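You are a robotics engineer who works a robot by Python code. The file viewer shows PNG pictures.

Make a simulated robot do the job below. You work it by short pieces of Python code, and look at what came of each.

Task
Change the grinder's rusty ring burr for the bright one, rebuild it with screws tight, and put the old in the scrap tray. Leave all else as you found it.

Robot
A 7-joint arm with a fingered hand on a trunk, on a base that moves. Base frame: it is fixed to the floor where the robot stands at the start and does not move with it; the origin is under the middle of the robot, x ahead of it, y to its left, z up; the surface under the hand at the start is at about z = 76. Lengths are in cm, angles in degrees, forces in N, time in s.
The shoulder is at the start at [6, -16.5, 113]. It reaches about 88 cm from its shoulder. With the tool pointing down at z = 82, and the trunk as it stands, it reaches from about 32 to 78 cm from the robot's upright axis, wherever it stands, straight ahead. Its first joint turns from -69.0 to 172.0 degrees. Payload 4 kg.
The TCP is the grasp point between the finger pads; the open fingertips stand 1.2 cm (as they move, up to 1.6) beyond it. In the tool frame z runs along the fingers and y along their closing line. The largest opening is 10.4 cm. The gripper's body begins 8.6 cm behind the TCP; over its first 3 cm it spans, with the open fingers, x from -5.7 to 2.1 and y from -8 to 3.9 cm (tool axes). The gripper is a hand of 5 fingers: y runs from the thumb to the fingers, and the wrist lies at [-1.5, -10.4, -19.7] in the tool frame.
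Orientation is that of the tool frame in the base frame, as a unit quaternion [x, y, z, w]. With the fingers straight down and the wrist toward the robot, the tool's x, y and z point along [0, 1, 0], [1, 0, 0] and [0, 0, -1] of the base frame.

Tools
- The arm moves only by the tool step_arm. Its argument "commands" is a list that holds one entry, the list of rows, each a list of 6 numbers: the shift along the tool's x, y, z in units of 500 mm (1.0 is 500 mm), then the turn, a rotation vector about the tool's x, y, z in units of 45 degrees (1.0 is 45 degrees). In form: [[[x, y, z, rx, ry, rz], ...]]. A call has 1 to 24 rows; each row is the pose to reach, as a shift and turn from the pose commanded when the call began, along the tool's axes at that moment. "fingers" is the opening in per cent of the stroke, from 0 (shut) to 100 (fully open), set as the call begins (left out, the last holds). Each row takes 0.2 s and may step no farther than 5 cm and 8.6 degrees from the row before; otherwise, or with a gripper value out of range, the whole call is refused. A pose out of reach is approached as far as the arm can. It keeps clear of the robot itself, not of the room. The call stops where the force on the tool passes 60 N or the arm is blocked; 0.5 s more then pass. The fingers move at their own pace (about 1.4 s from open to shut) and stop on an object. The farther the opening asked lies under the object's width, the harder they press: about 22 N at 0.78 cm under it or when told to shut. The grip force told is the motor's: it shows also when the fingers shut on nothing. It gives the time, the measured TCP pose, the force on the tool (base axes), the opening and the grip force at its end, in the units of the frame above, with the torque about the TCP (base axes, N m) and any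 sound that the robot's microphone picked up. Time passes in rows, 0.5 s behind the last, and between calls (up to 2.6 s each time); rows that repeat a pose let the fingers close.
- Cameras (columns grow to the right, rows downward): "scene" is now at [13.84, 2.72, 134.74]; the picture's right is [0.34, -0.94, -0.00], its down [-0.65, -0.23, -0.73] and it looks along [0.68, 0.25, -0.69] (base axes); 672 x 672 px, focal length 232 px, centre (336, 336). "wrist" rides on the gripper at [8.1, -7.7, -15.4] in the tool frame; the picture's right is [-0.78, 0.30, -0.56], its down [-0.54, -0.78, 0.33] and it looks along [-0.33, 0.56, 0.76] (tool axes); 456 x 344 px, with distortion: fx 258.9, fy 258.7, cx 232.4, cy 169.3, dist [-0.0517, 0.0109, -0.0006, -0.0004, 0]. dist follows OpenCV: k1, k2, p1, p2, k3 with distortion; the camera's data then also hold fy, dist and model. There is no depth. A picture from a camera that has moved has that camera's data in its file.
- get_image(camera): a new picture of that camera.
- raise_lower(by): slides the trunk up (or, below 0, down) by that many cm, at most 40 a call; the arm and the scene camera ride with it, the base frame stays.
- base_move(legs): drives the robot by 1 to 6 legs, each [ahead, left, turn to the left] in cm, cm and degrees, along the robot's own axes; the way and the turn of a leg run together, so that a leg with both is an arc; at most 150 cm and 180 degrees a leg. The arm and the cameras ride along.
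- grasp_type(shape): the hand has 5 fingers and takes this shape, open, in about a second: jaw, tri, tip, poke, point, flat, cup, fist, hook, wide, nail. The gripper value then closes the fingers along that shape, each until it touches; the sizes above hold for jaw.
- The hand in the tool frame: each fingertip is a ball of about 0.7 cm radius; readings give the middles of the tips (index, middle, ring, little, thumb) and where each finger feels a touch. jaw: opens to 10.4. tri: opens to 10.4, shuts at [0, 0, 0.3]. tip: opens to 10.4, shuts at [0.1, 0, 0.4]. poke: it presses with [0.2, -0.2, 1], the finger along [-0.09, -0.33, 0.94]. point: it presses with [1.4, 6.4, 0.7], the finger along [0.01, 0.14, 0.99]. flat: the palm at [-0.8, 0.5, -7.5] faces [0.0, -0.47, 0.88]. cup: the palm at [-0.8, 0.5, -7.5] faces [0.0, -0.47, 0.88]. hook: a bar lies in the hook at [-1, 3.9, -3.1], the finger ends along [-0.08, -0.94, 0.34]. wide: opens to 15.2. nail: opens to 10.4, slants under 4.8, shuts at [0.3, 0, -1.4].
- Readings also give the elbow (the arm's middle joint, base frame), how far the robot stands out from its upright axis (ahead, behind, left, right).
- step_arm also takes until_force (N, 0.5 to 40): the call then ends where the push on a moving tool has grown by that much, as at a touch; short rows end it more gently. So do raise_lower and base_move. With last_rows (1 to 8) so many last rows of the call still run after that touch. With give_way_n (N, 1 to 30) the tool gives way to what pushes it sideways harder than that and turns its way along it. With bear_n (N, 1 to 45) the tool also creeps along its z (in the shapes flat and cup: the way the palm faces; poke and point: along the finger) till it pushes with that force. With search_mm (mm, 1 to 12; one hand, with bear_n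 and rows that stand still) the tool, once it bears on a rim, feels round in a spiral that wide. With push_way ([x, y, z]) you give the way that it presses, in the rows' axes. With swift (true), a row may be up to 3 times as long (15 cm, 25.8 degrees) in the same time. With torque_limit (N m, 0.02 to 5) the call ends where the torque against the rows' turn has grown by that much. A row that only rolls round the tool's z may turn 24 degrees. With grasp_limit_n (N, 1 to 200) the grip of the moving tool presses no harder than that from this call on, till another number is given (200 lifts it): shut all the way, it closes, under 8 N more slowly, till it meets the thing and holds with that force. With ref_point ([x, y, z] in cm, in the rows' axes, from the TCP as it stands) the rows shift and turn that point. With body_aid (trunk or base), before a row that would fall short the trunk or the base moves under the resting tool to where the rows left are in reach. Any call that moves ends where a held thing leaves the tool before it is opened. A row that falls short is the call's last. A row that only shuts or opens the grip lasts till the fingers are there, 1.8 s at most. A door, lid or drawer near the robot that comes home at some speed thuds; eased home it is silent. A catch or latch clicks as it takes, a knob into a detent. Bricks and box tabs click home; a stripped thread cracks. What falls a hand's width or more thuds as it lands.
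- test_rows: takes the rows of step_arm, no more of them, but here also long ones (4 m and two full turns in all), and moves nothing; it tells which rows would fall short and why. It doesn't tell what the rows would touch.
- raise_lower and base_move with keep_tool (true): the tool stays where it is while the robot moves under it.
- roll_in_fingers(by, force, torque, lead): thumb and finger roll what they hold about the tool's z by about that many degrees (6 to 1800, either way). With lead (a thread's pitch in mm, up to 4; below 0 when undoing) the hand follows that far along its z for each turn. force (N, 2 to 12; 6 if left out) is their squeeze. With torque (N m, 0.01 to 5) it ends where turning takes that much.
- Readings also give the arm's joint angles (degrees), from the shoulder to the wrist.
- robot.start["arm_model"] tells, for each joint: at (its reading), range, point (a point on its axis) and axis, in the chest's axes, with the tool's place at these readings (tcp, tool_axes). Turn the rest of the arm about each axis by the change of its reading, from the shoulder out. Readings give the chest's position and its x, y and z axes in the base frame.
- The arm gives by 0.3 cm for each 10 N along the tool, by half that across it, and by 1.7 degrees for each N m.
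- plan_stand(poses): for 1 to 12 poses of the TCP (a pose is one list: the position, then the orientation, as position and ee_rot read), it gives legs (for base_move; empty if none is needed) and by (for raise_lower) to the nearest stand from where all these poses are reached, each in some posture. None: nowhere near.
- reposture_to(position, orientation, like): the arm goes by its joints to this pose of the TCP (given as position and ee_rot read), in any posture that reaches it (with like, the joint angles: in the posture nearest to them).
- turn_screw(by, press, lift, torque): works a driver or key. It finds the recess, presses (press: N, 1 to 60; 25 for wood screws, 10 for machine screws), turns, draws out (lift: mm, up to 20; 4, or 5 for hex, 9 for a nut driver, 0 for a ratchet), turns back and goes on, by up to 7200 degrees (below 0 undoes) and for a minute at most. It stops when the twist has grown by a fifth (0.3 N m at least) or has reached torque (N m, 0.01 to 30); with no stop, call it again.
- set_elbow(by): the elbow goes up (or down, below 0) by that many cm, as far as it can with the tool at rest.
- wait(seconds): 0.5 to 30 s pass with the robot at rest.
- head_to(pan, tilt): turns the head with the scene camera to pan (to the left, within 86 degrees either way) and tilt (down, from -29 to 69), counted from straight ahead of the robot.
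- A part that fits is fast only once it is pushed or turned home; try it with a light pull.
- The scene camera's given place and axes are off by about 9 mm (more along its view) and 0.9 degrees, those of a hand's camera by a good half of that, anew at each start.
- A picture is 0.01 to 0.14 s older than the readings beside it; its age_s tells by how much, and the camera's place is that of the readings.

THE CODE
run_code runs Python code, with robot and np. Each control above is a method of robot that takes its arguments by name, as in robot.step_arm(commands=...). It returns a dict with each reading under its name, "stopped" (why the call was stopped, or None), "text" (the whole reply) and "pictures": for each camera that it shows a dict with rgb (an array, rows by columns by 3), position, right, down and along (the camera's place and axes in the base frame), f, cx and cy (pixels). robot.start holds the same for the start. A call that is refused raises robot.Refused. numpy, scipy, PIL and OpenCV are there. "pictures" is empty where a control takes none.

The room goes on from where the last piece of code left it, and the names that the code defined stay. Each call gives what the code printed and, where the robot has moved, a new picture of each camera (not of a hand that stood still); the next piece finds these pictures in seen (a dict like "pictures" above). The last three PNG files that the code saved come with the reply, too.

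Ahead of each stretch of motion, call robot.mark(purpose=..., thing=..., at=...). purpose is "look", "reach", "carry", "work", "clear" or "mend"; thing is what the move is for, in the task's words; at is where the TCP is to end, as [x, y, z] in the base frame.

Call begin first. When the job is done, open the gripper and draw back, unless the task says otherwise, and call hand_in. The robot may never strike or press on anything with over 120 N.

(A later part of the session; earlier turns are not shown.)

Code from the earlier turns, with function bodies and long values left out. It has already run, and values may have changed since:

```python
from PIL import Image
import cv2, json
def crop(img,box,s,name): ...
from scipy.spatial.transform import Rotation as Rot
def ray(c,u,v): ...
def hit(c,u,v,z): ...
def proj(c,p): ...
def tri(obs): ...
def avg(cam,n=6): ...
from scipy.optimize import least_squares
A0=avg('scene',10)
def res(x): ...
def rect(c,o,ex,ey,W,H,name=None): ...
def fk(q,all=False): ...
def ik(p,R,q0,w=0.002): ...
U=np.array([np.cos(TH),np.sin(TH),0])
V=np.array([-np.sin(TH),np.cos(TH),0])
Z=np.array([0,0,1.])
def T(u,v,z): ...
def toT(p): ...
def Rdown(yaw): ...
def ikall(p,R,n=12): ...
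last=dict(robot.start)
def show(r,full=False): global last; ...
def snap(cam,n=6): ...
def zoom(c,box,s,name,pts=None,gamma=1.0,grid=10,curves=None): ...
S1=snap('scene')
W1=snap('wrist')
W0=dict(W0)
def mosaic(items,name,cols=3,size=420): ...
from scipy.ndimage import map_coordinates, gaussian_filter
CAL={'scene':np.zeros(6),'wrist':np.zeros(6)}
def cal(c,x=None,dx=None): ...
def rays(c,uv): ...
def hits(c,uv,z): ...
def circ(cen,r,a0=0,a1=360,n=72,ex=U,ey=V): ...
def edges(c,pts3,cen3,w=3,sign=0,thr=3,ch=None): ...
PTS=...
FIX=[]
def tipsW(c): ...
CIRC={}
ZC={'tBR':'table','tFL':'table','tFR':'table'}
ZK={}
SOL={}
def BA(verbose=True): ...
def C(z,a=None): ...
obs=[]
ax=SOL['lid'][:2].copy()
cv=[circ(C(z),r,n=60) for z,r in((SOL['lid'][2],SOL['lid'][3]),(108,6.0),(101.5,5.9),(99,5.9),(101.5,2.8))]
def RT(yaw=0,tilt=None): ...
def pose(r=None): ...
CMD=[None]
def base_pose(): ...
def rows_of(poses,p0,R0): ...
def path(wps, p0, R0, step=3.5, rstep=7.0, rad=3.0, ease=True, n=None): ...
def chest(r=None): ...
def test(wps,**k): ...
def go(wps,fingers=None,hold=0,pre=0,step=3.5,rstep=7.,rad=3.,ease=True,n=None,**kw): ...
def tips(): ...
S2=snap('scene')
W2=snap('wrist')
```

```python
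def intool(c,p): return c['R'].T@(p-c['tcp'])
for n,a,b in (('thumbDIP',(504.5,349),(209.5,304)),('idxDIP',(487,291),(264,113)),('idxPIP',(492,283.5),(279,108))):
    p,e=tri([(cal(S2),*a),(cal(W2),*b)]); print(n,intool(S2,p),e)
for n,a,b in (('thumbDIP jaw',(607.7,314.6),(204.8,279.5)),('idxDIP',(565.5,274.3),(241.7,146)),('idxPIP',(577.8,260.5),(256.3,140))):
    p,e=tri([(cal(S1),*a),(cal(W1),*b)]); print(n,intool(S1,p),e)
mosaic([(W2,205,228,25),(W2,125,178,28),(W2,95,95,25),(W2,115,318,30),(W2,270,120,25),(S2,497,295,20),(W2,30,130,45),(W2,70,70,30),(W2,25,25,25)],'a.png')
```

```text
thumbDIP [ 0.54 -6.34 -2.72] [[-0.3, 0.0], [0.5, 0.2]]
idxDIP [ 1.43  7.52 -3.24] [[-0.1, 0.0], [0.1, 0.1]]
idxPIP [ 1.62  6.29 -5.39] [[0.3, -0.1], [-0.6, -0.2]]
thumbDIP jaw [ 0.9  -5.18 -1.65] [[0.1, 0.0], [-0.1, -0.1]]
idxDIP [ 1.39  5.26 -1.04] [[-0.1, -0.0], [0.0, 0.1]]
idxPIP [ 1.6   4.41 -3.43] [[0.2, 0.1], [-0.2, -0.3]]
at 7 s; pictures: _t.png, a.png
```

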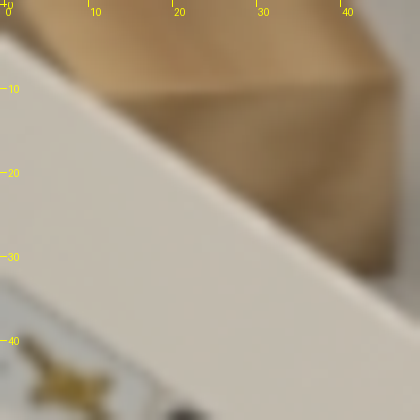

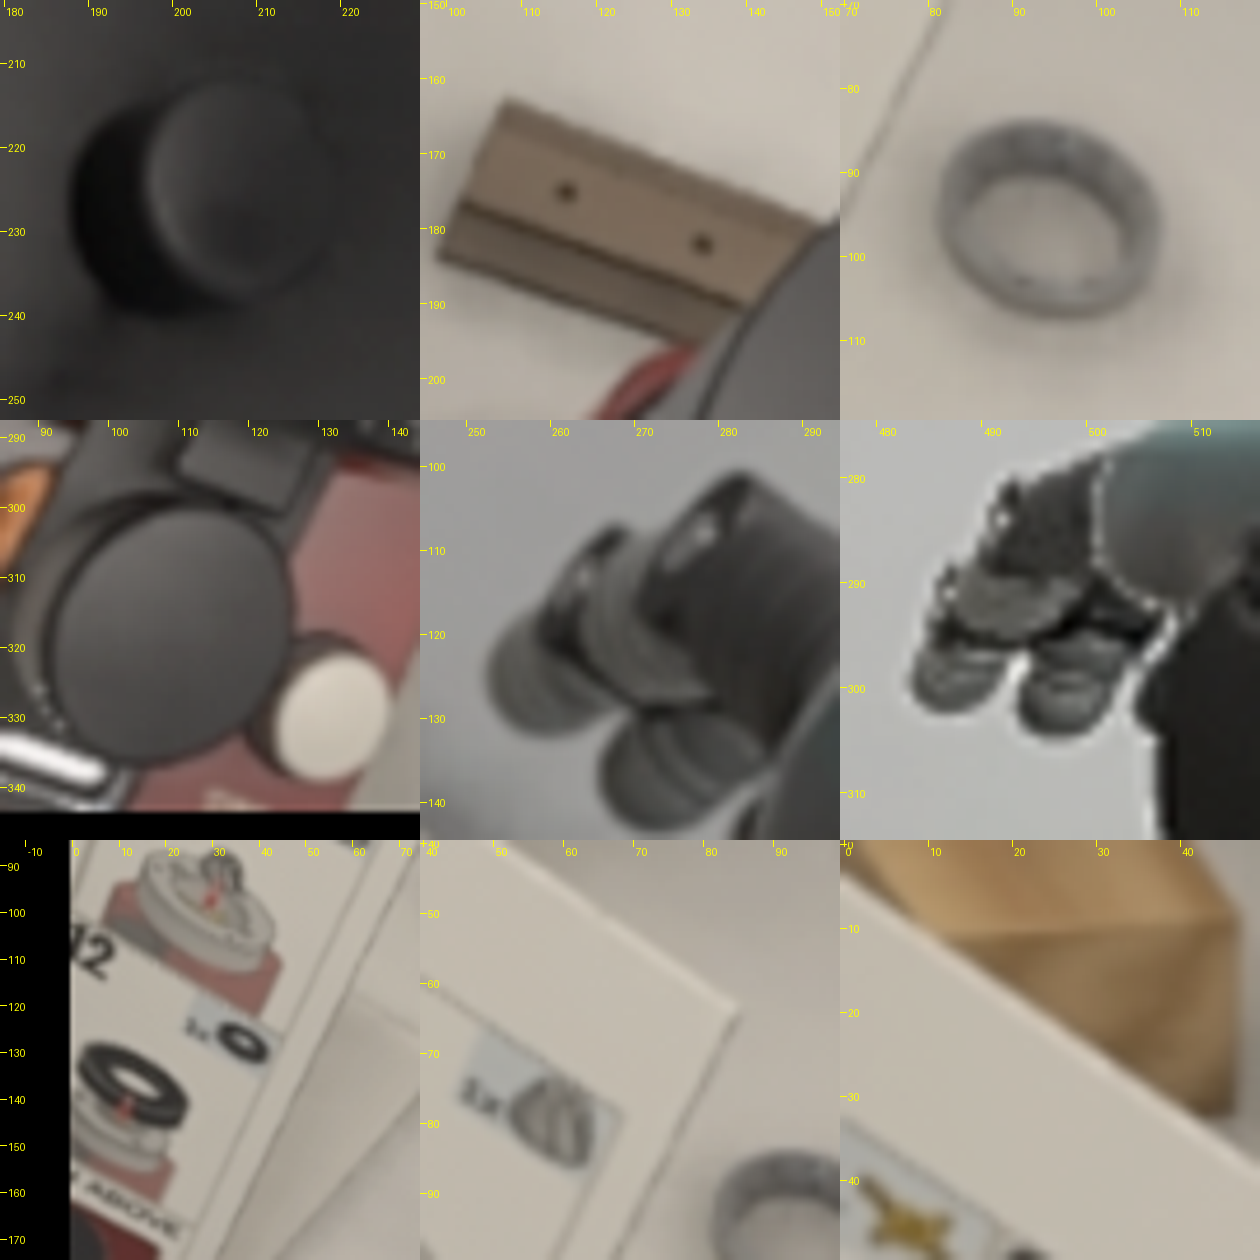

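```python
PTS['knob'].append((W2,207.9,225.3,.6)); PTS['cap'].append((W2,108.7,318.5,.6)); PTS['timer'].append((W2,131.8,330,.5))
PTS['hole1'].append((W2,116,175.1,.4)); PTS['hole2']=[(S1,416.9,391.8,.4),(W2,134.2,182,.4)]; PTS['cardTR'].append((W2,85,63,.7))
CIRC['lid']['obs'].append((W2,edges(W2,circ(SOL['lid'][:3],6.08,-110,20,40),SOL['lid'][:3],w=3,sign=1)))
FIX+= [(W2,tipsW(W2)[0],260,125,.8),(W2,tipsW(W2)[1],273,136.3,.8),(S2,tipsW(S2)[0],487.3,298.7,.8),(S2,tipsW(S2)[1],497.5,301,.8)]
BA(); ax=SOL['lid'][:2].copy()
robot.mark(purpose='reach',thing='hopper lid',at=C(114).tolist())
show(robot.grasp_type(shape='tri')); tips()
go([(C(115.6)+V*0.2,RT(0))],fingers=42,hold=2); tips()
S3=snap('scene');W3=snap('wrist')
zoom(S3,(430,260,570,400),7,'a.png',gamma=0.7,pts=proj(cal(S3),tipsW(S3)))
zoom(W3,(110,110,340,320),5,'b.png',gamma=0.7,pts=proj(cal(W3),tipsW(W3)),grid=20,curves=[proj(cal(W3),circ(SOL['lid'][:3],SOL['lid'][3]))])
```

```text
timer [ 42.46 -22.97  80.13] [ 0.3  0.4  0.2 -1.2  0.2 -0.2  0.2  0.2 -0.6  0.3]
knob [ 53.12 -14.84 113.99] [-0.1 -0.3  0.8  0.7 -0.2  0.4 -0.2 -1. ]
cap [ 43.67 -14.69  96.62] [ 0.  -0.2 -0.   0.3 -0.2 -0.1  0.1 -0.1]
tBR [ 97.49 -79.57  75.95] [-0.3  0.1  0.1  0.2  0.2 -0.3]
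tFL [30.85 50.45 75.95] [-0.1 -0.2 -0.1  0.3]
tFR [ 29.94 -79.33  75.95] [-0.  0.]
sdtip [35.52 -3.37 76.45] [ 0.4 -0.2 -0.5  0.1]
drv [88.8  30.18 98.6 ] [-0.2  0.1  0.2 -0.1]
cardTR [ 68.63   4.48 102.33] [ 0.   0.   0.4  1.  -0.2 -1.   0.1  0.2]
cardTL [ 69.43  47.33 102.  ] [ 0.2 -0.1 -0.3  0.1]
trayBL [ 78.02 -50.1   78.97] [-0.3  0.6  0.2  0.1 -0.6 -0.2  1.1  0.1]
trayFR [ 68.17 -63.51  78.65] [ 0.7 -0.2 -0.4 -0.2 -0.1  0.2]
trayBR [ 77.45 -62.75  79.63] [-0.1 -0.4 -0.2  0.2  0.1  0.2]
hole1 [67.28 -6.54 77.64] [-0.2 -0.1 -0.   0.2  0.1  0. ]
hole2 [ 68.09 -10.51  77.37] [ 0.  0. -0. -0.]
fix [ 0.2  0.3 -0.3  1.  -0.3  1.2  0.9 -1.   0.1 -0.1  0.4 -0.   0.3 -0.   0.4 -0.4 -0.9 -0.6  0.3 -0.6 -0.2 -0.   0.1 -0.4]
lid [ 53.13 -14.85 112.2 ] r 6.09 [(50, -0.01, 0.15), (50, 0.0, 0.12), (50, -0.01, 0.11), (36, 0.01, 0.17)]
cal {'scene': array([ 1.32, -0.16, -0.38,  0.08,  0.27,  0.4 ]), 'wrist': array([ 0.2 ,  0.07, -0.48, -0.21,  0.48,  0.04])} table 75.95 sd [0.18 0.18 0.16 0.2  0.23 0.16 0.12 0.09 0.17 0.2  0.28 0.15 0.44] cost 15.791867977120805
t 7.6 T [ 53.01 -14.51 117.63] yaw -0.1 z [-0.  0. -1.] F [-0.86  0.29  0.  ] M [-0.05  0.    0.01] w 9.77 ff 0.0 stop None
tips [[0.89, 5.97, 0.26], [-0.93, 6.15, 0.27], [-2.53, -0.7, -4.98], [-3.78, -0.82, -5.48], [0.26, -6.15, 0.12]] q [-23.7, 136.7, 42.6, 122.1, 95.6, -57.3, 68.2] elbow [ 22.54 -39.86 144.15] trunkz 121.06
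t 8.8 T [ 52.91 -14.6  115.7 ] yaw -0.1 z [-0.  0. -1.] F [-0.1   0.27 -0.1 ] M [-0.02 -0.01  0.04] w 4.95 ff 1.0 stop None
    mean force: [-0.07, -0.22, 0.12]
    joints allow a turn about the tool's z of: [70.0, -160.0]
tips [[0.95, 2.97, 0.44], [-0.86, 3.13, 0.4], [-2.51, -0.73, -5.46], [-3.72, -0.81, -6.07], [-0.01, -3.24, 0.31]] q [-24.7, 136.5, 41.1, 123.9, 92.4, -55.6, 70.8] elbow [ 23.01 -39.98 143.41] trunkz 121.06
at 9 s; pictures: scene, wrist, a.png, b.png
```

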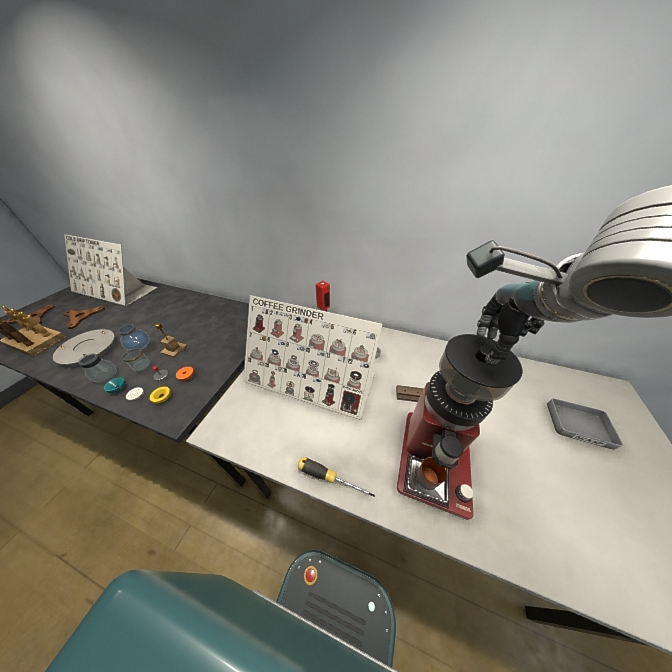

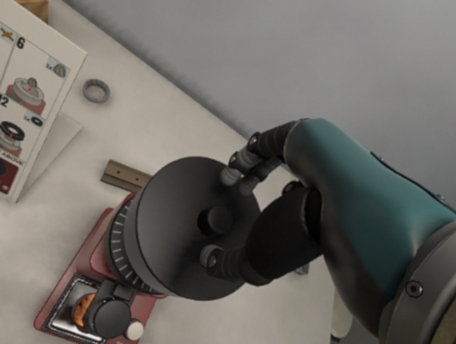

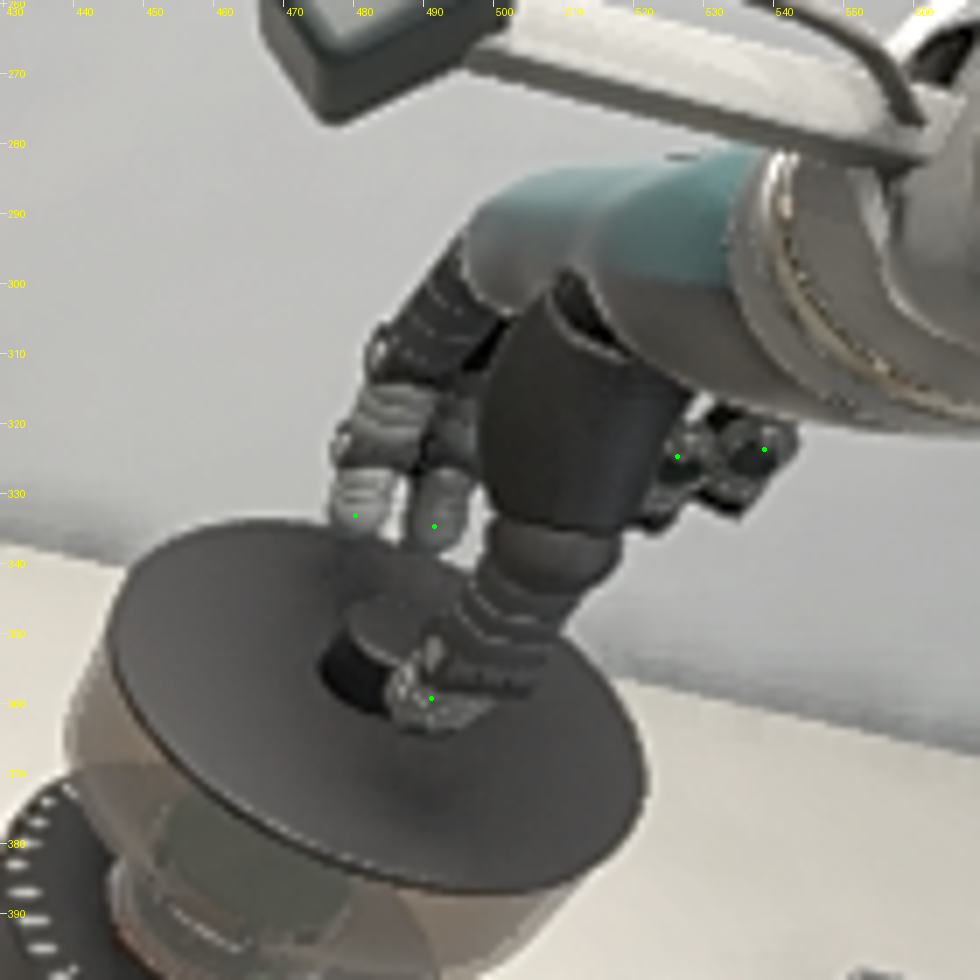

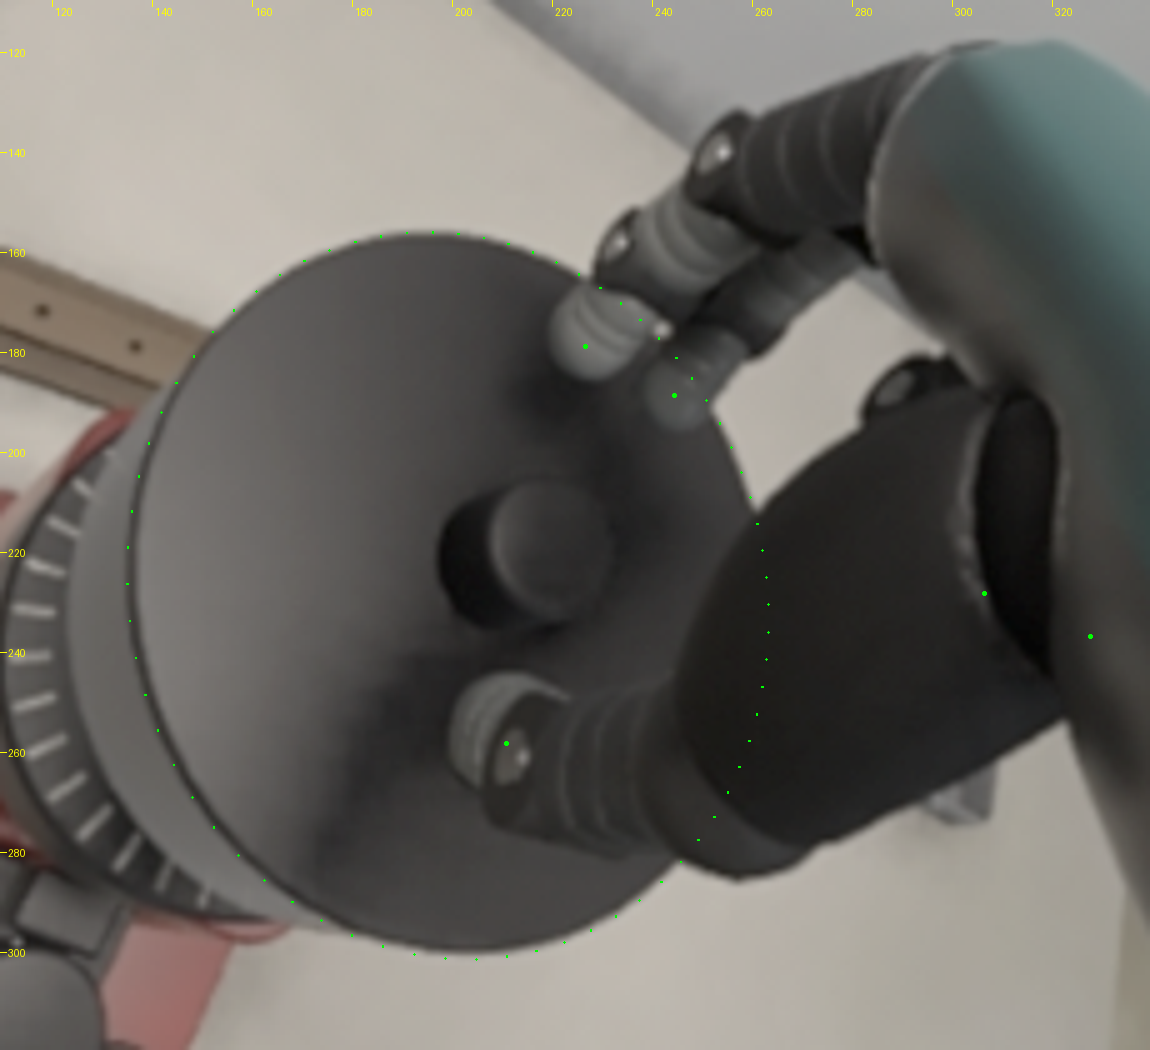

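```python
CMD[0]=None
go([(C(113.65),RT(0))],n=2)
go([],fingers=0,hold=1,grasp_limit_n=18); tips()
LIDGRIP=pose()
robot.mark(purpose='carry',thing='hopper lid',at=T(40,-40,78).tolist())
p,R=base_pose()
go([(p+Z*2.5,None)],n=5,until_force=15); tips()
S4=snap('scene');W4=snap('wrist')
zoom(S4,(420,280,570,440),7,'a.png',gamma=0.7)
```

```text
t 9.7 T [ 53.14 -14.85 113.49] yaw 0.4 z [ 0.01  0.01 -1.  ] F [0.01 1.66 2.5 ] M [ 0.    0.03 -0.04] w 4.31 ff 0.1 stop None
    touch: [-, [-1.2, 2.75, 1.16], -, -, [0.4, -3.43, 1.21]]
    joints allow a turn about the tool's z of: [70.0, -170.0]
t 10.4 T [ 53.12 -14.85 113.51] yaw 0.4 z [ 0.    0.01 -1.  ] F [-1.07 -0.16  3.6 ] M [0.01 0.13 0.  ] w 2.97 ff 0.0 stop None
    mean force: [-0.81, -0.4, 3.34]
    touch: [-, -, -, -, [0.32, -3.02, 1.2]]
    joints allow a turn about the tool's z of: [70.0, -170.0]
tips [[0.89, 1.84, 0.45], [-0.96, 2.07, 0.43], [-2.51, -0.73, -5.46], [-3.72, -0.81, -6.07], [-0.05, -2.7, 0.29]] q [-26.6, 136.1, 39.4, 125.3, 88.2, -53.3, 73.1] elbow [ 23.76 -40.17 143.11] trunkz 121.0
t 12.3 T [ 53.19 -14.89 116.08] yaw 0.4 z [ 0. -0. -1.] F [-0.06  0.58 -1.  ] M [-0.02 -0.01 -0.01] w 1.11 ff 18.5 stop None
    touch: [[0.75, 0.7, 0.35], [-0.75, 0.73, 0.36], -, -, [-0.11, -1.27, 0.3]]
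    joints allow a turn about the tool's z of: [70.0, -160.0]
tips [[0.96, 0.93, 0.37], [-0.86, 1.19, 0.39], [-2.42, -0.56, -6.5], [-3.65, -0.58, -7.01], [-0.06, -1.81, 0.3]] q [-24.2, 136.2, 40.8, 123.4, 92.8, -55.5, 69.3] elbow [ 22.7  -40.2  143.38] trunkz 121.1
at 12 s; pictures: scene, wrist, a.png
```

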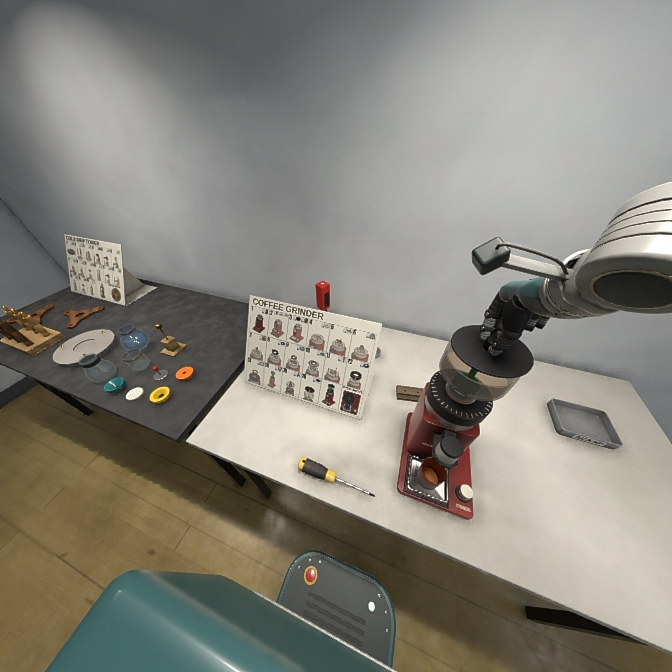

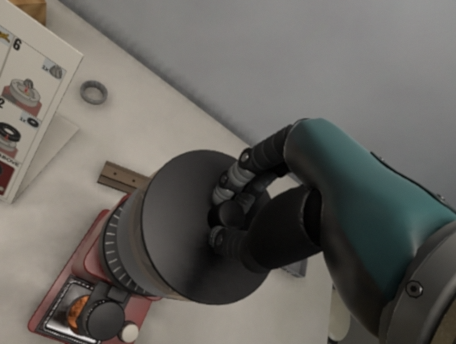

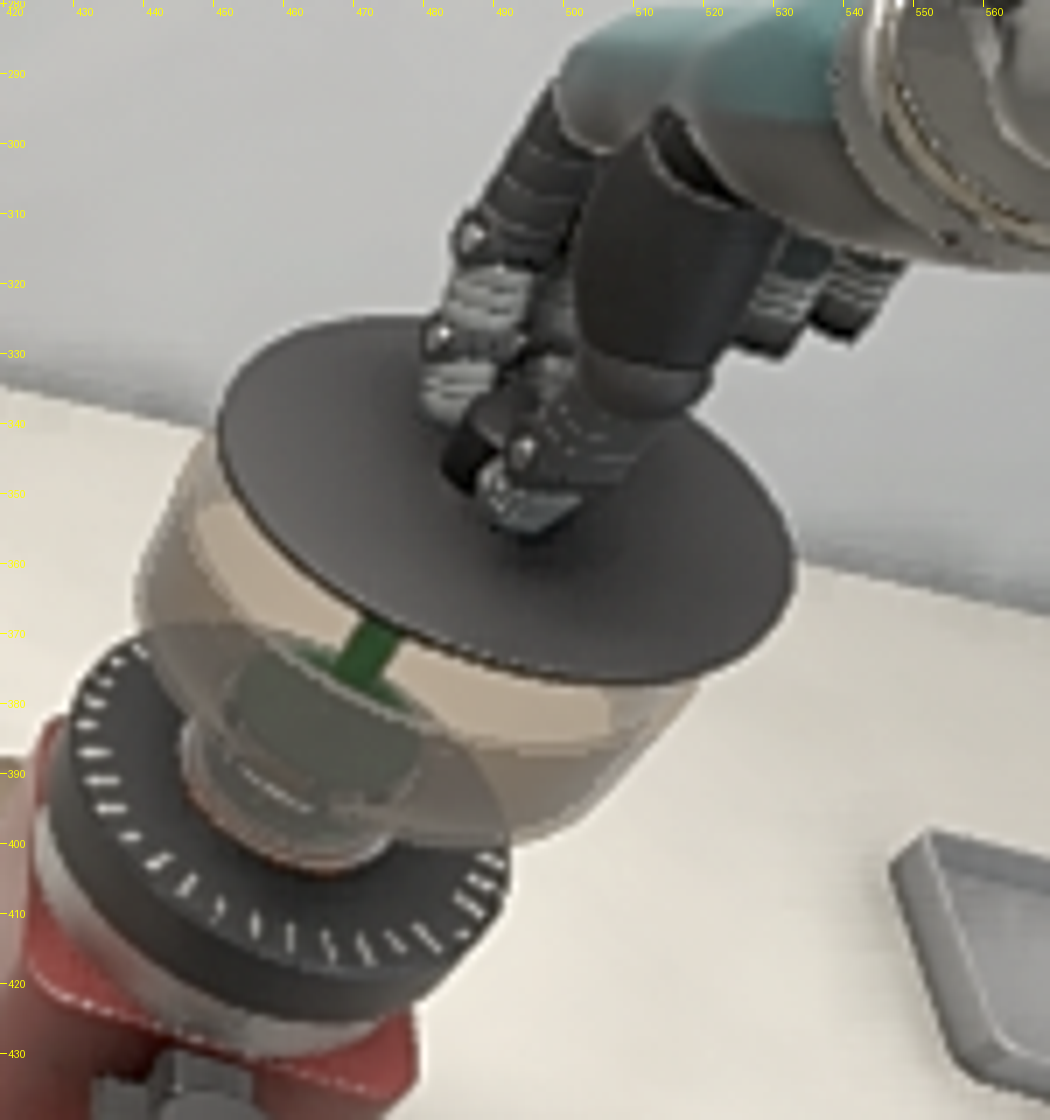

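```python
def frame(n):
    n=n/np.linalg.norm(n); ex=U-n*(U@n); ex/=np.linalg.norm(ex); return ex,np.cross(n,ex)
def fitcirc(views,cen,r,nrm=Z,fr=False,ft=True,fz=True,w=(4,2),thr=3,plot=None,ch=None):
    # views: (picture, [(a0,a1),...], sign); returns centre, normal, radius
    cen=np.array(cen,float);nrm=np.array(nrm,float)
    for ww in w:
        ex,ey=frame(nrm); obs=[]
        for c,arcs,sg in views:
            e=[edges(c,circ(cen,r,a0,a1,max(4,int((a1-a0)/4)),ex,ey),cen,w=ww,sign=sg,thr=thr,ch=ch) for a0,a1 in arcs]
            e=[a for a in e if len(a)]
            if e: obs.append((c,np.concatenate(e)))
        def un(x): 
            n=nrm+ex*x[3]+ey*x[4]; return cen+x[:3],n/np.linalg.norm(n),r+x[5]
        def f(x):
            ce,n,rr=un(x); out=[]
            for c,uv in obs:
                cc=cal(c);d=rays(cc,uv);o=cc['position'];h=o+d*(((ce-o)@n)/(d@n))[:,None];dv=h-ce;dv/=np.linalg.norm(dv,axis=1)[:,None]
                q=ce+dv*rr;a=np.atleast_2d(proj(cc,q));b=np.atleast_2d(proj(cc,q+.01*np.cross(n,dv)))-a;b/=np.linalg.norm(b,axis=1)[:,None]
                out.append((uv-a)[:,0]*b[:,1]-(uv-a)[:,1]*b[:,0])
            out.append([x[3]*(.1 if ft else 1e3),x[4]*(.1 if ft else 1e3),x[5]*(.01 if fr else 1e3),x[2]*(.01 if fz else 1e3)])
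            return np.concatenate(out)
        s=least_squares(f,np.zeros(6),loss='cauchy',f_scale=.4); cen,nrm,r=un(s.x)
    print('circle',toT(cen),'tilt',np.degrees(toT(nrm)[:2]).round(1),'r %.2f'%r,'n',[len(o[1]) for o in obs],'med res %.2f'%np.median(abs(s.fun)))
    if plot:
        ex,ey=frame(nrm);it=[]
        for c,uv in obs:
            q=proj(cal(c),circ(cen,r,0,360,60,ex,ey));m=(q.max(0)+q.min(0))/2;it.append((c,m[0],m[1],int((q.max(0)-q.min(0)).max()*.62+4),None,[q]))
        mosaic(it,plot,cols=len(it),size=640)
    return cen,nrm,r
def mosaic(items,name,cols=3,size=420):
    ims=[]
    for it in items:
        c,u,v,h=it[:4]; s=size/(2*h); u=int(u);v=int(v)
        zoom(c,(u-h,v-h,u+h,v+h),s,'/tmp/_t.bmp',gamma=0.75,grid=20 if h>45 else 10 if h>12 else 5,pts=it[4] if len(it)>4 else None,curves=it[5] if len(it)>5 else None); ims.append(Image.open('/tmp/_t.bmp').copy())
    rows=-(-len(ims)//cols);M=Image.new('RGB',(cols*size,rows*size))
    for i,im in enumerate(ims): M.paste(im,((i%cols)*size,(i//cols)*size))
    M.save(name)
ce,n,_=fitcirc([(S4,[(-130,-25),(25,70)],1),(W4,[(5,60),(95,230)],0)],C(114.8)-U*.25,6.09,plot='a.png')
LIDIN=(intool(S4,ce),S4['R'].T@n);print(LIDIN)
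def reach(p,R,trunk=None,q0=None,base=None):
    cp,cR=chest(); cp=cp.copy()
    if trunk: cp[2]=trunk
    if base is not None:
        cp[:2]=T(base[0],base[1],0)[:2]; cR=Rot.from_euler('z',25.3+base[2],degrees=True).as_matrix()
    q,e=ik(cR.T@(p-cp),cR.T@R,np.array(last['joint angles']) if q0 is None else q0)
    P_=fk(q,True)[2]
    return e,q,toT(cR@P_[3]+cp),toT(cR@P_[5]+cp)
for tz in (112,106):
    print('trunk',tz,[round(reach(C(z),RT(0),tz)[0],1) for z in (100,110,120,128)])
    for u in (38,44,50,56,62,72):
        print(u,[round(reach(T(u,v,77),RT(0),tz)[0],1) for v in (-36,-42,-50,-58,-66,-72)])
```

```text
circle [ 53.28 -15.07 114.56] tilt [-0.5  3.5] r 6.09 n [36, 36] med res 0.14
(array([-0.18,  0.08,  1.52]), array([ 0.06, -0.01, -1.  ]))
trunk 112 [np.float64(0.0), np.float64(0.0), np.float64(0.0), np.float64(0.0)]
38 [np.float64(0.0), np.float64(0.0), np.float64(0.0), np.float64(0.0), np.float64(0.0), np.float64(0.0)]
44 [np.float64(0.0), np.float64(0.0), np.float64(0.0), np.float64(0.0), np.float64(0.0), np.float64(0.0)]
50 [np.float64(0.0), np.float64(0.0), np.float64(0.0), np.float64(0.0), np.float64(0.0), np.float64(0.0)]
56 [np.float64(0.0), np.float64(0.0), np.float64(0.0), np.float64(0.0), np.float64(0.0), np.float64(1.2)]
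62 [np.float64(0.0), np.float64(0.0), np.float64(0.0), np.float64(2.7), np.float64(0.1), np.float64(3.9)]
72 [np.float64(3.4), np.float64(4.0), np.float64(5.8), np.float64(8.7), np.float64(12.0), np.float64(9.1)]
trunk 106 [np.float64(0.0), np.float64(0.0), np.float64(0.0), np.float64(0.0)]
38 [np.float64(0.0), np.float64(0.0), np.float64(0.0), np.float64(0.0), np.float64(0.0), np.float64(0.0)]
44 [np.float64(0.0), np.float64(0.0), np.float64(0.0), np.float64(0.0), np.float64(0.0), np.float64(0.0)]
50 [np.float64(0.0), np.float64(0.0), np.float64(0.0), np.float64(0.0), np.float64(0.0), np.float64(0.0)]
56 [np.float64(0.0), np.float64(0.0), np.float64(0.0), np.float64(0.0), np.float64(0.0), np.float64(0.3)]
62 [np.float64(0.0), np.float64(0.0), np.float64(0.0), np.float64(0.0), np.float64(3.2), np.float64(3.0)]
72 [np.float64(0.0), np.float64(0.1), np.float64(2.7), np.float64(5.7), np.float64(9.3), np.float64(12.3)]
at 12 s; pictures: a.png
```

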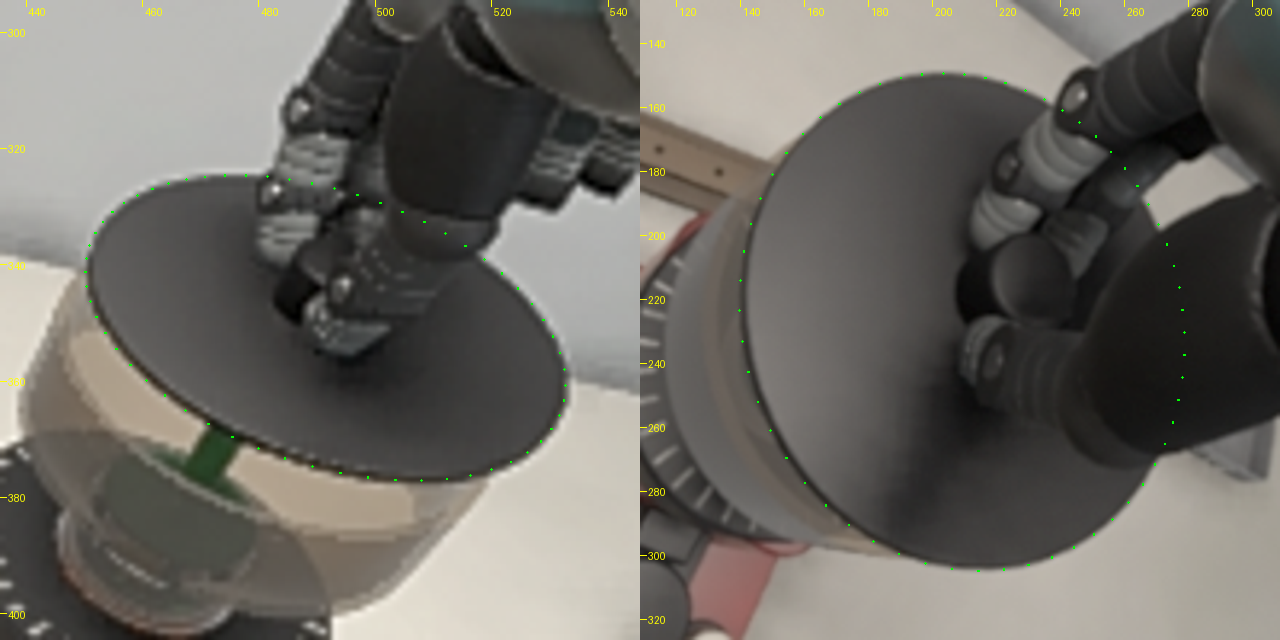

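```python
LIDP=T(40,-68,0)
Rl=RT(0,(3,0,0)) 
print('lid normal with lean',toT(Rl@LIDIN[1]))
if abs(toT(Rl@LIDIN[1])[1])>.06: Rl=RT(0,(-3,0,0)); print(toT(Rl@LIDIN[1]))
robot.mark(purpose='carry',thing='hopper lid',at=(LIDP+Z*78).tolist())
w=[(T(51,-30,116.5),RT(0)),(T(42,-62,101),Rl),(LIDP+Z*92,Rl)]
test(w)
go(w); tips()
show(robot.raise_lower(by=-11)); CMD[0]=None
go([(LIDP+Z*77.2,Rl)],n=10,ease=False,until_force=3); tips()
```

```text
lid normal with lean [-0.01  0.01  1.  ]
20 every row is in reach
fingertips at the last pose, as now bent (base frame): [[66.0, -43.0, 91.5], [67.0, -44.7, 91.4], [66.2, -47.2, 98.2], [66.7, -48.3, 98.7], [63.9, -45.1, 91.6]]
t 16.8 T [ 40.15 -68.14  91.75] yaw 0.5 z [ 0.    0.05 -1.  ] F [ 1.03  0.07 -1.3 ] M [-0.   -0.01  0.02] w 1.16 ff 18.3 stop None
    touch: [[0.64, 0.81, 0.4], [-0.87, 0.96, 0.44], -, -, [-0.07, -1.38, 0.29]]
    joints allow a turn about the tool's z of: [130.0, -50.0]
tips [[0.87, 1.08, 0.41], [-0.98, 1.19, 0.32], [-2.48, -0.42, -6.6], [-3.69, -0.5, -7.02], [-0.06, -1.81, 0.3]] q [-9.9, 56.6, 49.9, 69.2, 71.8, -82.1, -43.5] elbow [  9.19 -46.83 103.74] trunkz 120.95
t 18.8 T [ 40.12 -68.27  80.91] yaw 0.5 z [ 0.    0.05 -1.  ] F [ 0.45  0.01 -0.8 ] M [-0.02  0.03  0.06] w 1.19 ff 17.6 stop None
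    touch: [[0.57, 0.77, 0.34], [-0.79, 0.87, 0.35], -, -, [-0.21, -1.32, 0.33]]
t 21.0 T [ 40.08 -67.94  78.35] yaw -0.1 z [ 0.    0.05 -1.  ] F [ 0.41 -0.3  -0.9 ] M [ 0.02 -0.02  0.01] w 1.2 ff 18.0 stop stopped in row 9: the force on the tool changed by as much as was asked; the commanded pose now lies on the row's line, as far along as the tool got
    touch: [[0.62, 0.73, 0.42], [-0.8, 0.87, 0.54], -, -, [-0.21, -1.26, 0.3]]
    joints allow a turn about the tool's z of: [190.0, -50.0]
    stopped in row 9: the force on the tool changed by as much as was asked; the commanded pose now lies on the row's line, as far along as the tool got
tips [[0.82, 1.06, 0.38], [-0.98, 1.19, 0.32], [-2.48, -0.42, -6.6], [-3.69, -0.5, -7.02], [-0.11, -1.81, 0.26]] q [-10.2, 54.8, 48.8, 68.5, 71.4, -79.6, -44.7] elbow [  9.24 -46.3   91.46] trunkz 110.04
at 21 s; pictures: scene, wrist
```

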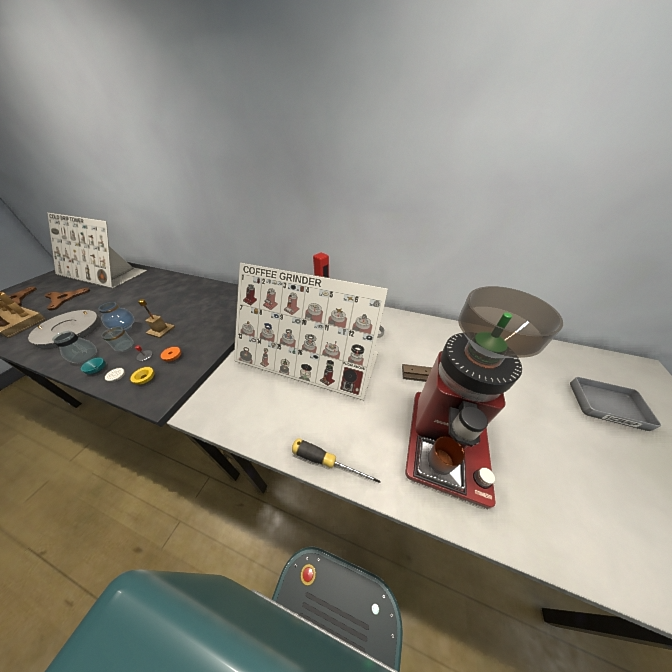

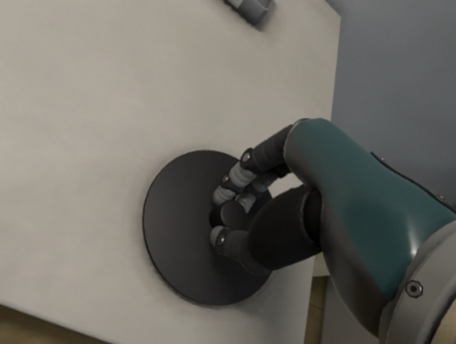

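```python
robot.mark(purpose='clear',thing='hopper lid',at=(LIDP+Z*84).tolist())
p,R=pose()
go([(p-Z*0.1,None)],fingers=45,n=1,hold=2); tips()
LIDPUT=pose()
robot.mark(purpose='reach',thing='hopper',at=C(112).tolist())
go([(LIDP+Z*88,RT(0)),(T(46,-52,108),RT(0)),(T(52,-30,118),RT(0)),(C(117)+V*0.7,RT(0))],fingers=100,step=4.2); tips()
show(robot.grasp_type(shape='wide')); CMD[0]=None
show(robot.head_to(pan=-25,tilt=45)); tips()
S5=snap('scene');W5=snap('wrist')
```

```text
t 22.9 T [ 40.2  -67.99  78.22] yaw -0.1 z [ 0.01  0.05 -1.  ] F [0.88 0.69 2.9 ] M [-0.01 -0.13 -0.01] w 5.18 ff 0.1 stop None
    mean force: [-0.07, 0.0, 2.02]
    touch: [-, [-1.17, 3.54, 1.2], -, -, -]
    joints allow a turn about the tool's z of: [190.0, -50.0]
tips [[0.89, 3.08, 0.37], [-0.87, 3.7, 0.34], [-2.55, -0.66, -5.6], [-3.57, -0.78, -6.2], [-0.03, -3.18, 0.33]] q [-10.0, 54.9, 48.6, 68.2, 71.4, -79.4, -44.8] elbow [  8.81 -46.48  91.72] trunkz 110.04
t 27.6 T [ 53.33 -14.27 117.03] yaw -0.2 z [-0.    0.01 -1.  ] F [ 0.73 -0.57  0.6 ] M [-0.02  0.01 -0.02] w 9.9 ff 0.0 stop None
    joints allow a turn about the tool's z of: [50.0, -140.0]
tips [[0.95, 5.91, 0.34], [-0.9, 5.98, 0.35], [-2.55, -0.66, -5.6], [-3.57, -0.78, -6.2], [0.05, -5.91, 0.16]] q [-20.8, 137.8, 52.5, 109.1, 108.7, -69.7, 55.9] elbow [ 21.11 -39.25 134.  ] trunkz 110.09
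t 28.5 T [ 53.34 -14.29 117.02] yaw -0.2 z [-0.    0.01 -1.  ] F [-0.1   0.27  0.1 ] M [-0.03  0.04  0.01] w 14.99 ff 0.1 stop None
t 30.0 T [ 53.34 -14.29 117.03] yaw -0.1 z [-0.01  0.01 -1.  ] F [-0.24  0.89 -0.1 ] M [-0.02 -0.02  0.01] w 15.11 ff 0.0 stop None
tips [[0.61, 8.34, -1.38], [-1.09, 8.37, -1.25], [-2.8, 8.31, -1.66], [-4.58, 7.76, -3.89], [-0.04, -8.37, -1.59]] q [-20.8, 137.8, 52.6, 109.1, 108.7, -69.7, 55.9] elbow [ 21.11 -39.25 134.  ] trunkz 110.09
at 30 s; pictures: scene, wrist
```

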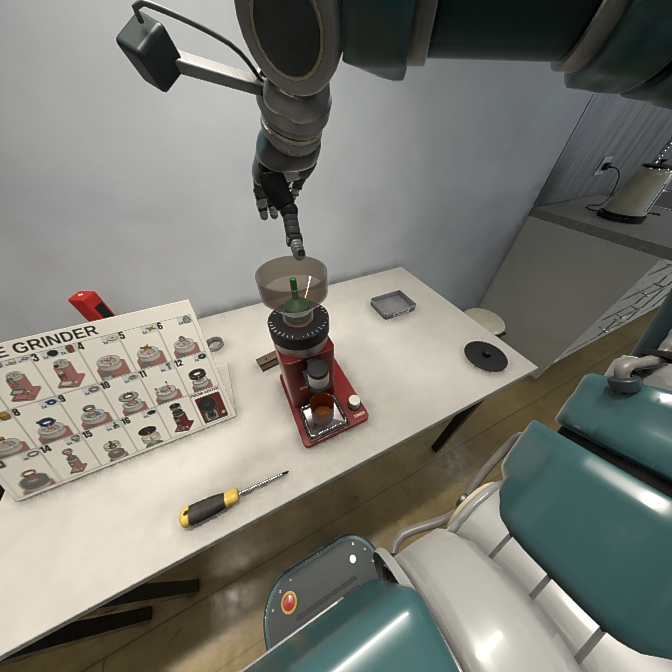

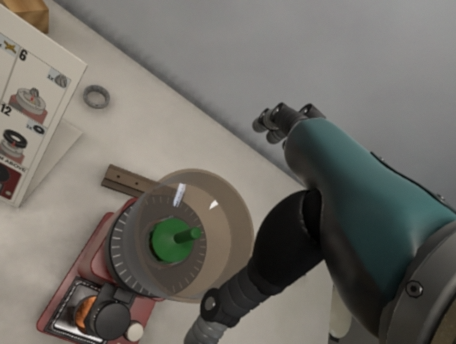

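```python
TR=SOL['cardTR'];TL=SOL['cardTL']
dn=T(-14.85,0,-25.7)
o=TL+(TR-TL)*0.0+dn*0.38
im=rect(cal(S5),TL+dn*0.36,(TR-TL),dn*0.64,1500,680)
im=cv2.addWeighted(im,1.5,cv2.GaussianBlur(im,(0,0),4),-0.5,0); Image.fromarray(im).save('b.png')
ce,n,r=fitcirc([(S5,[(-70,60)],1),(W5,[(-100,20)],1)],C(111.9),6.0,fr=True,ft=False,plot='a.png',w=(2,1.5))
ce,n,r=fitcirc([(S5,[(0,360)],1)],T(40.1,-68,76.7),6.09,ft=False,fz=False)
zoom(W5,(100,160,260,310),7,'c.png',gamma=0.8)
```

```text
circle [ 53.26 -14.81 111.82] tilt [0. 0.] r 5.92 n [28, 23] med res 0.08
circle [ 39.77 -67.98  76.7 ] tilt [-0.  0.] r 6.09 n [90] med res 0.20
at 30 s; pictures: b.png, a.png, c.png
```

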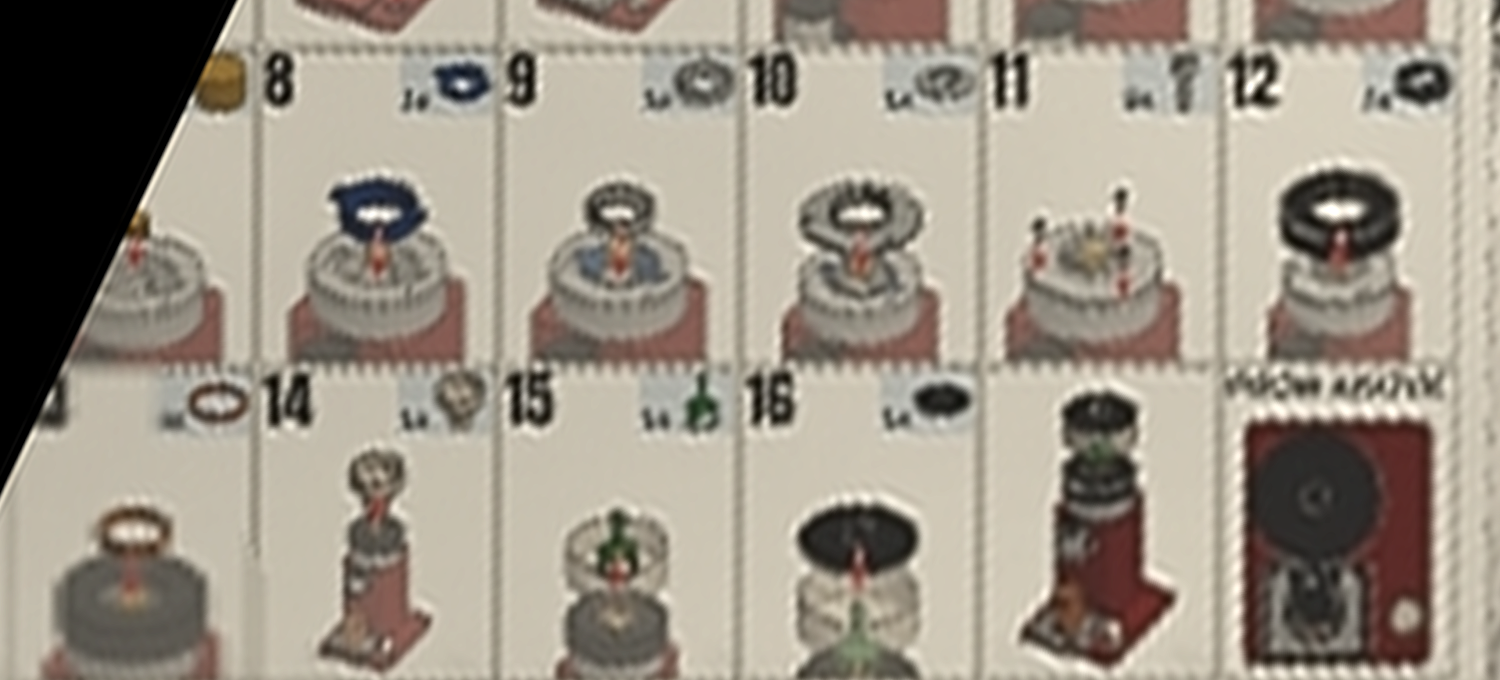

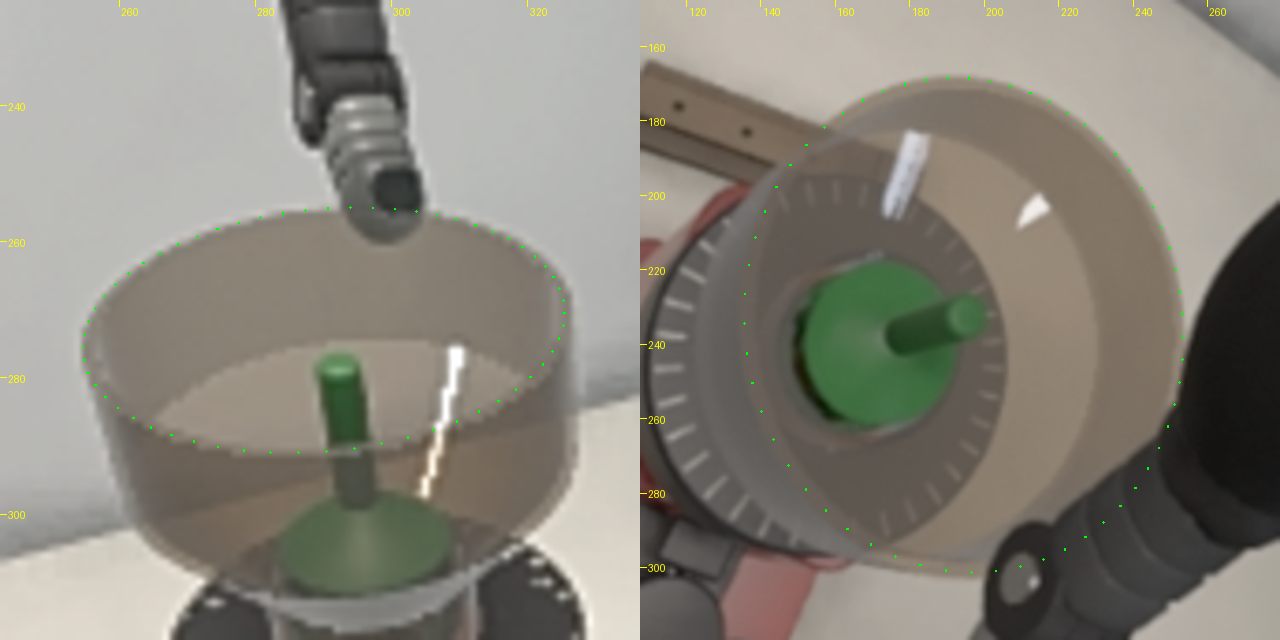

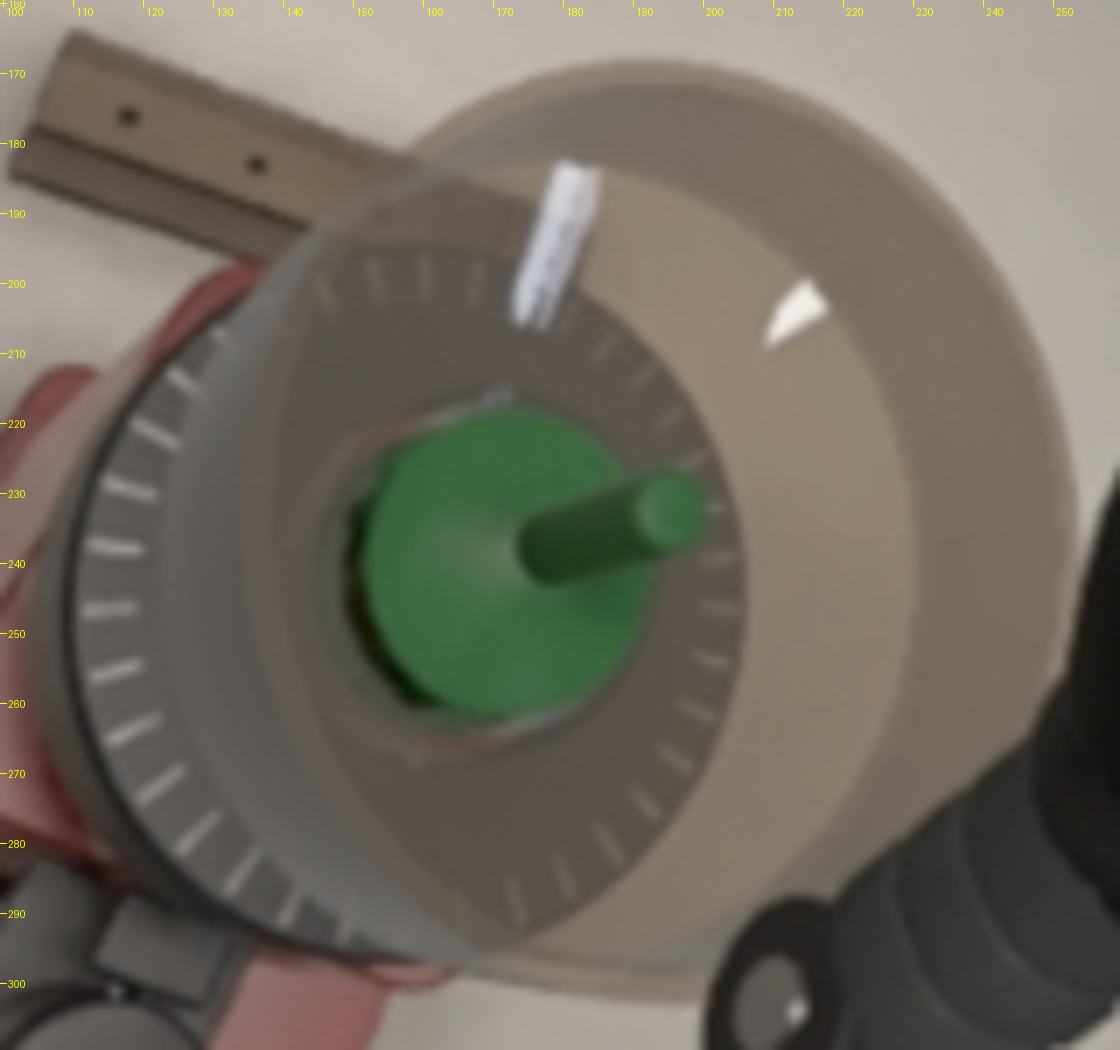

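```python
ax=T(53.2,-14.83,0)[:2]
robot.mark(purpose='reach',thing='hopper',at=(C(111)+V*.5).tolist())
go([(C(110.95)+V*0.5,RT(0))],fingers=92,step=2.5); tips()
go([],fingers=68,hold=4,grasp_limit_n=18); tips()
S6=snap('scene');W6=snap('wrist')
mosaic([(S6,292,275,55),(W6,235,205,115)],'a.png',cols=2,size=700)
```

```text
t 31.6 T [ 53.41 -14.19 110.97] yaw -0.1 z [ 0.01  0.   -1.  ] F [-0.04 -0.31 -0.1 ] M [ 0.01  0.   -0.02] w 14.08 ff 0.2 stop None
    joints allow a turn about the tool's z of: [60.0, -150.0]
tips [[0.67, 7.58, -0.99], [-1.1, 7.79, -0.79], [-2.83, 7.78, -1.16], [-4.5, 7.46, -3.27], [0.06, -7.81, -0.92]] q [-22.9, 136.2, 48.1, 117.2, 101.0, -63.2, 63.0] elbow [ 22.13 -40.11 133.25] trunkz 110.09
t 33.3 T [ 53.29 -14.22 111.19] yaw -0.1 z [ 0.01  0.   -1.  ] F [-2.22 -0.72  4.1 ] M [0.02 0.08 0.  ] w 11.36 ff 14.2 stop None
    mean force: [-0.36, -0.33, 1.02]
    touch: [[0.64, 5.66, -0.8], [-1.02, 5.93, 0.03], [-2.58, 5.46, -0.19], -, [0.03, -5.94, -0.9]]
    joints allow a turn about the tool's z of: [60.0, -150.0]
tips [[0.61, 6.43, -0.01], [-1.09, 6.42, 0.12], [-2.75, 6.09, 0.05], [-4.35, 5.52, -1.91], [0.11, -6.55, 0.07]] q [-22.9, 136.2, 48.2, 117.1, 101.2, -63.2, 62.8] elbow [ 22.13 -40.11 133.25] trunkz 109.95
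at 33 s; pictures: scene, wrist, a.png
```

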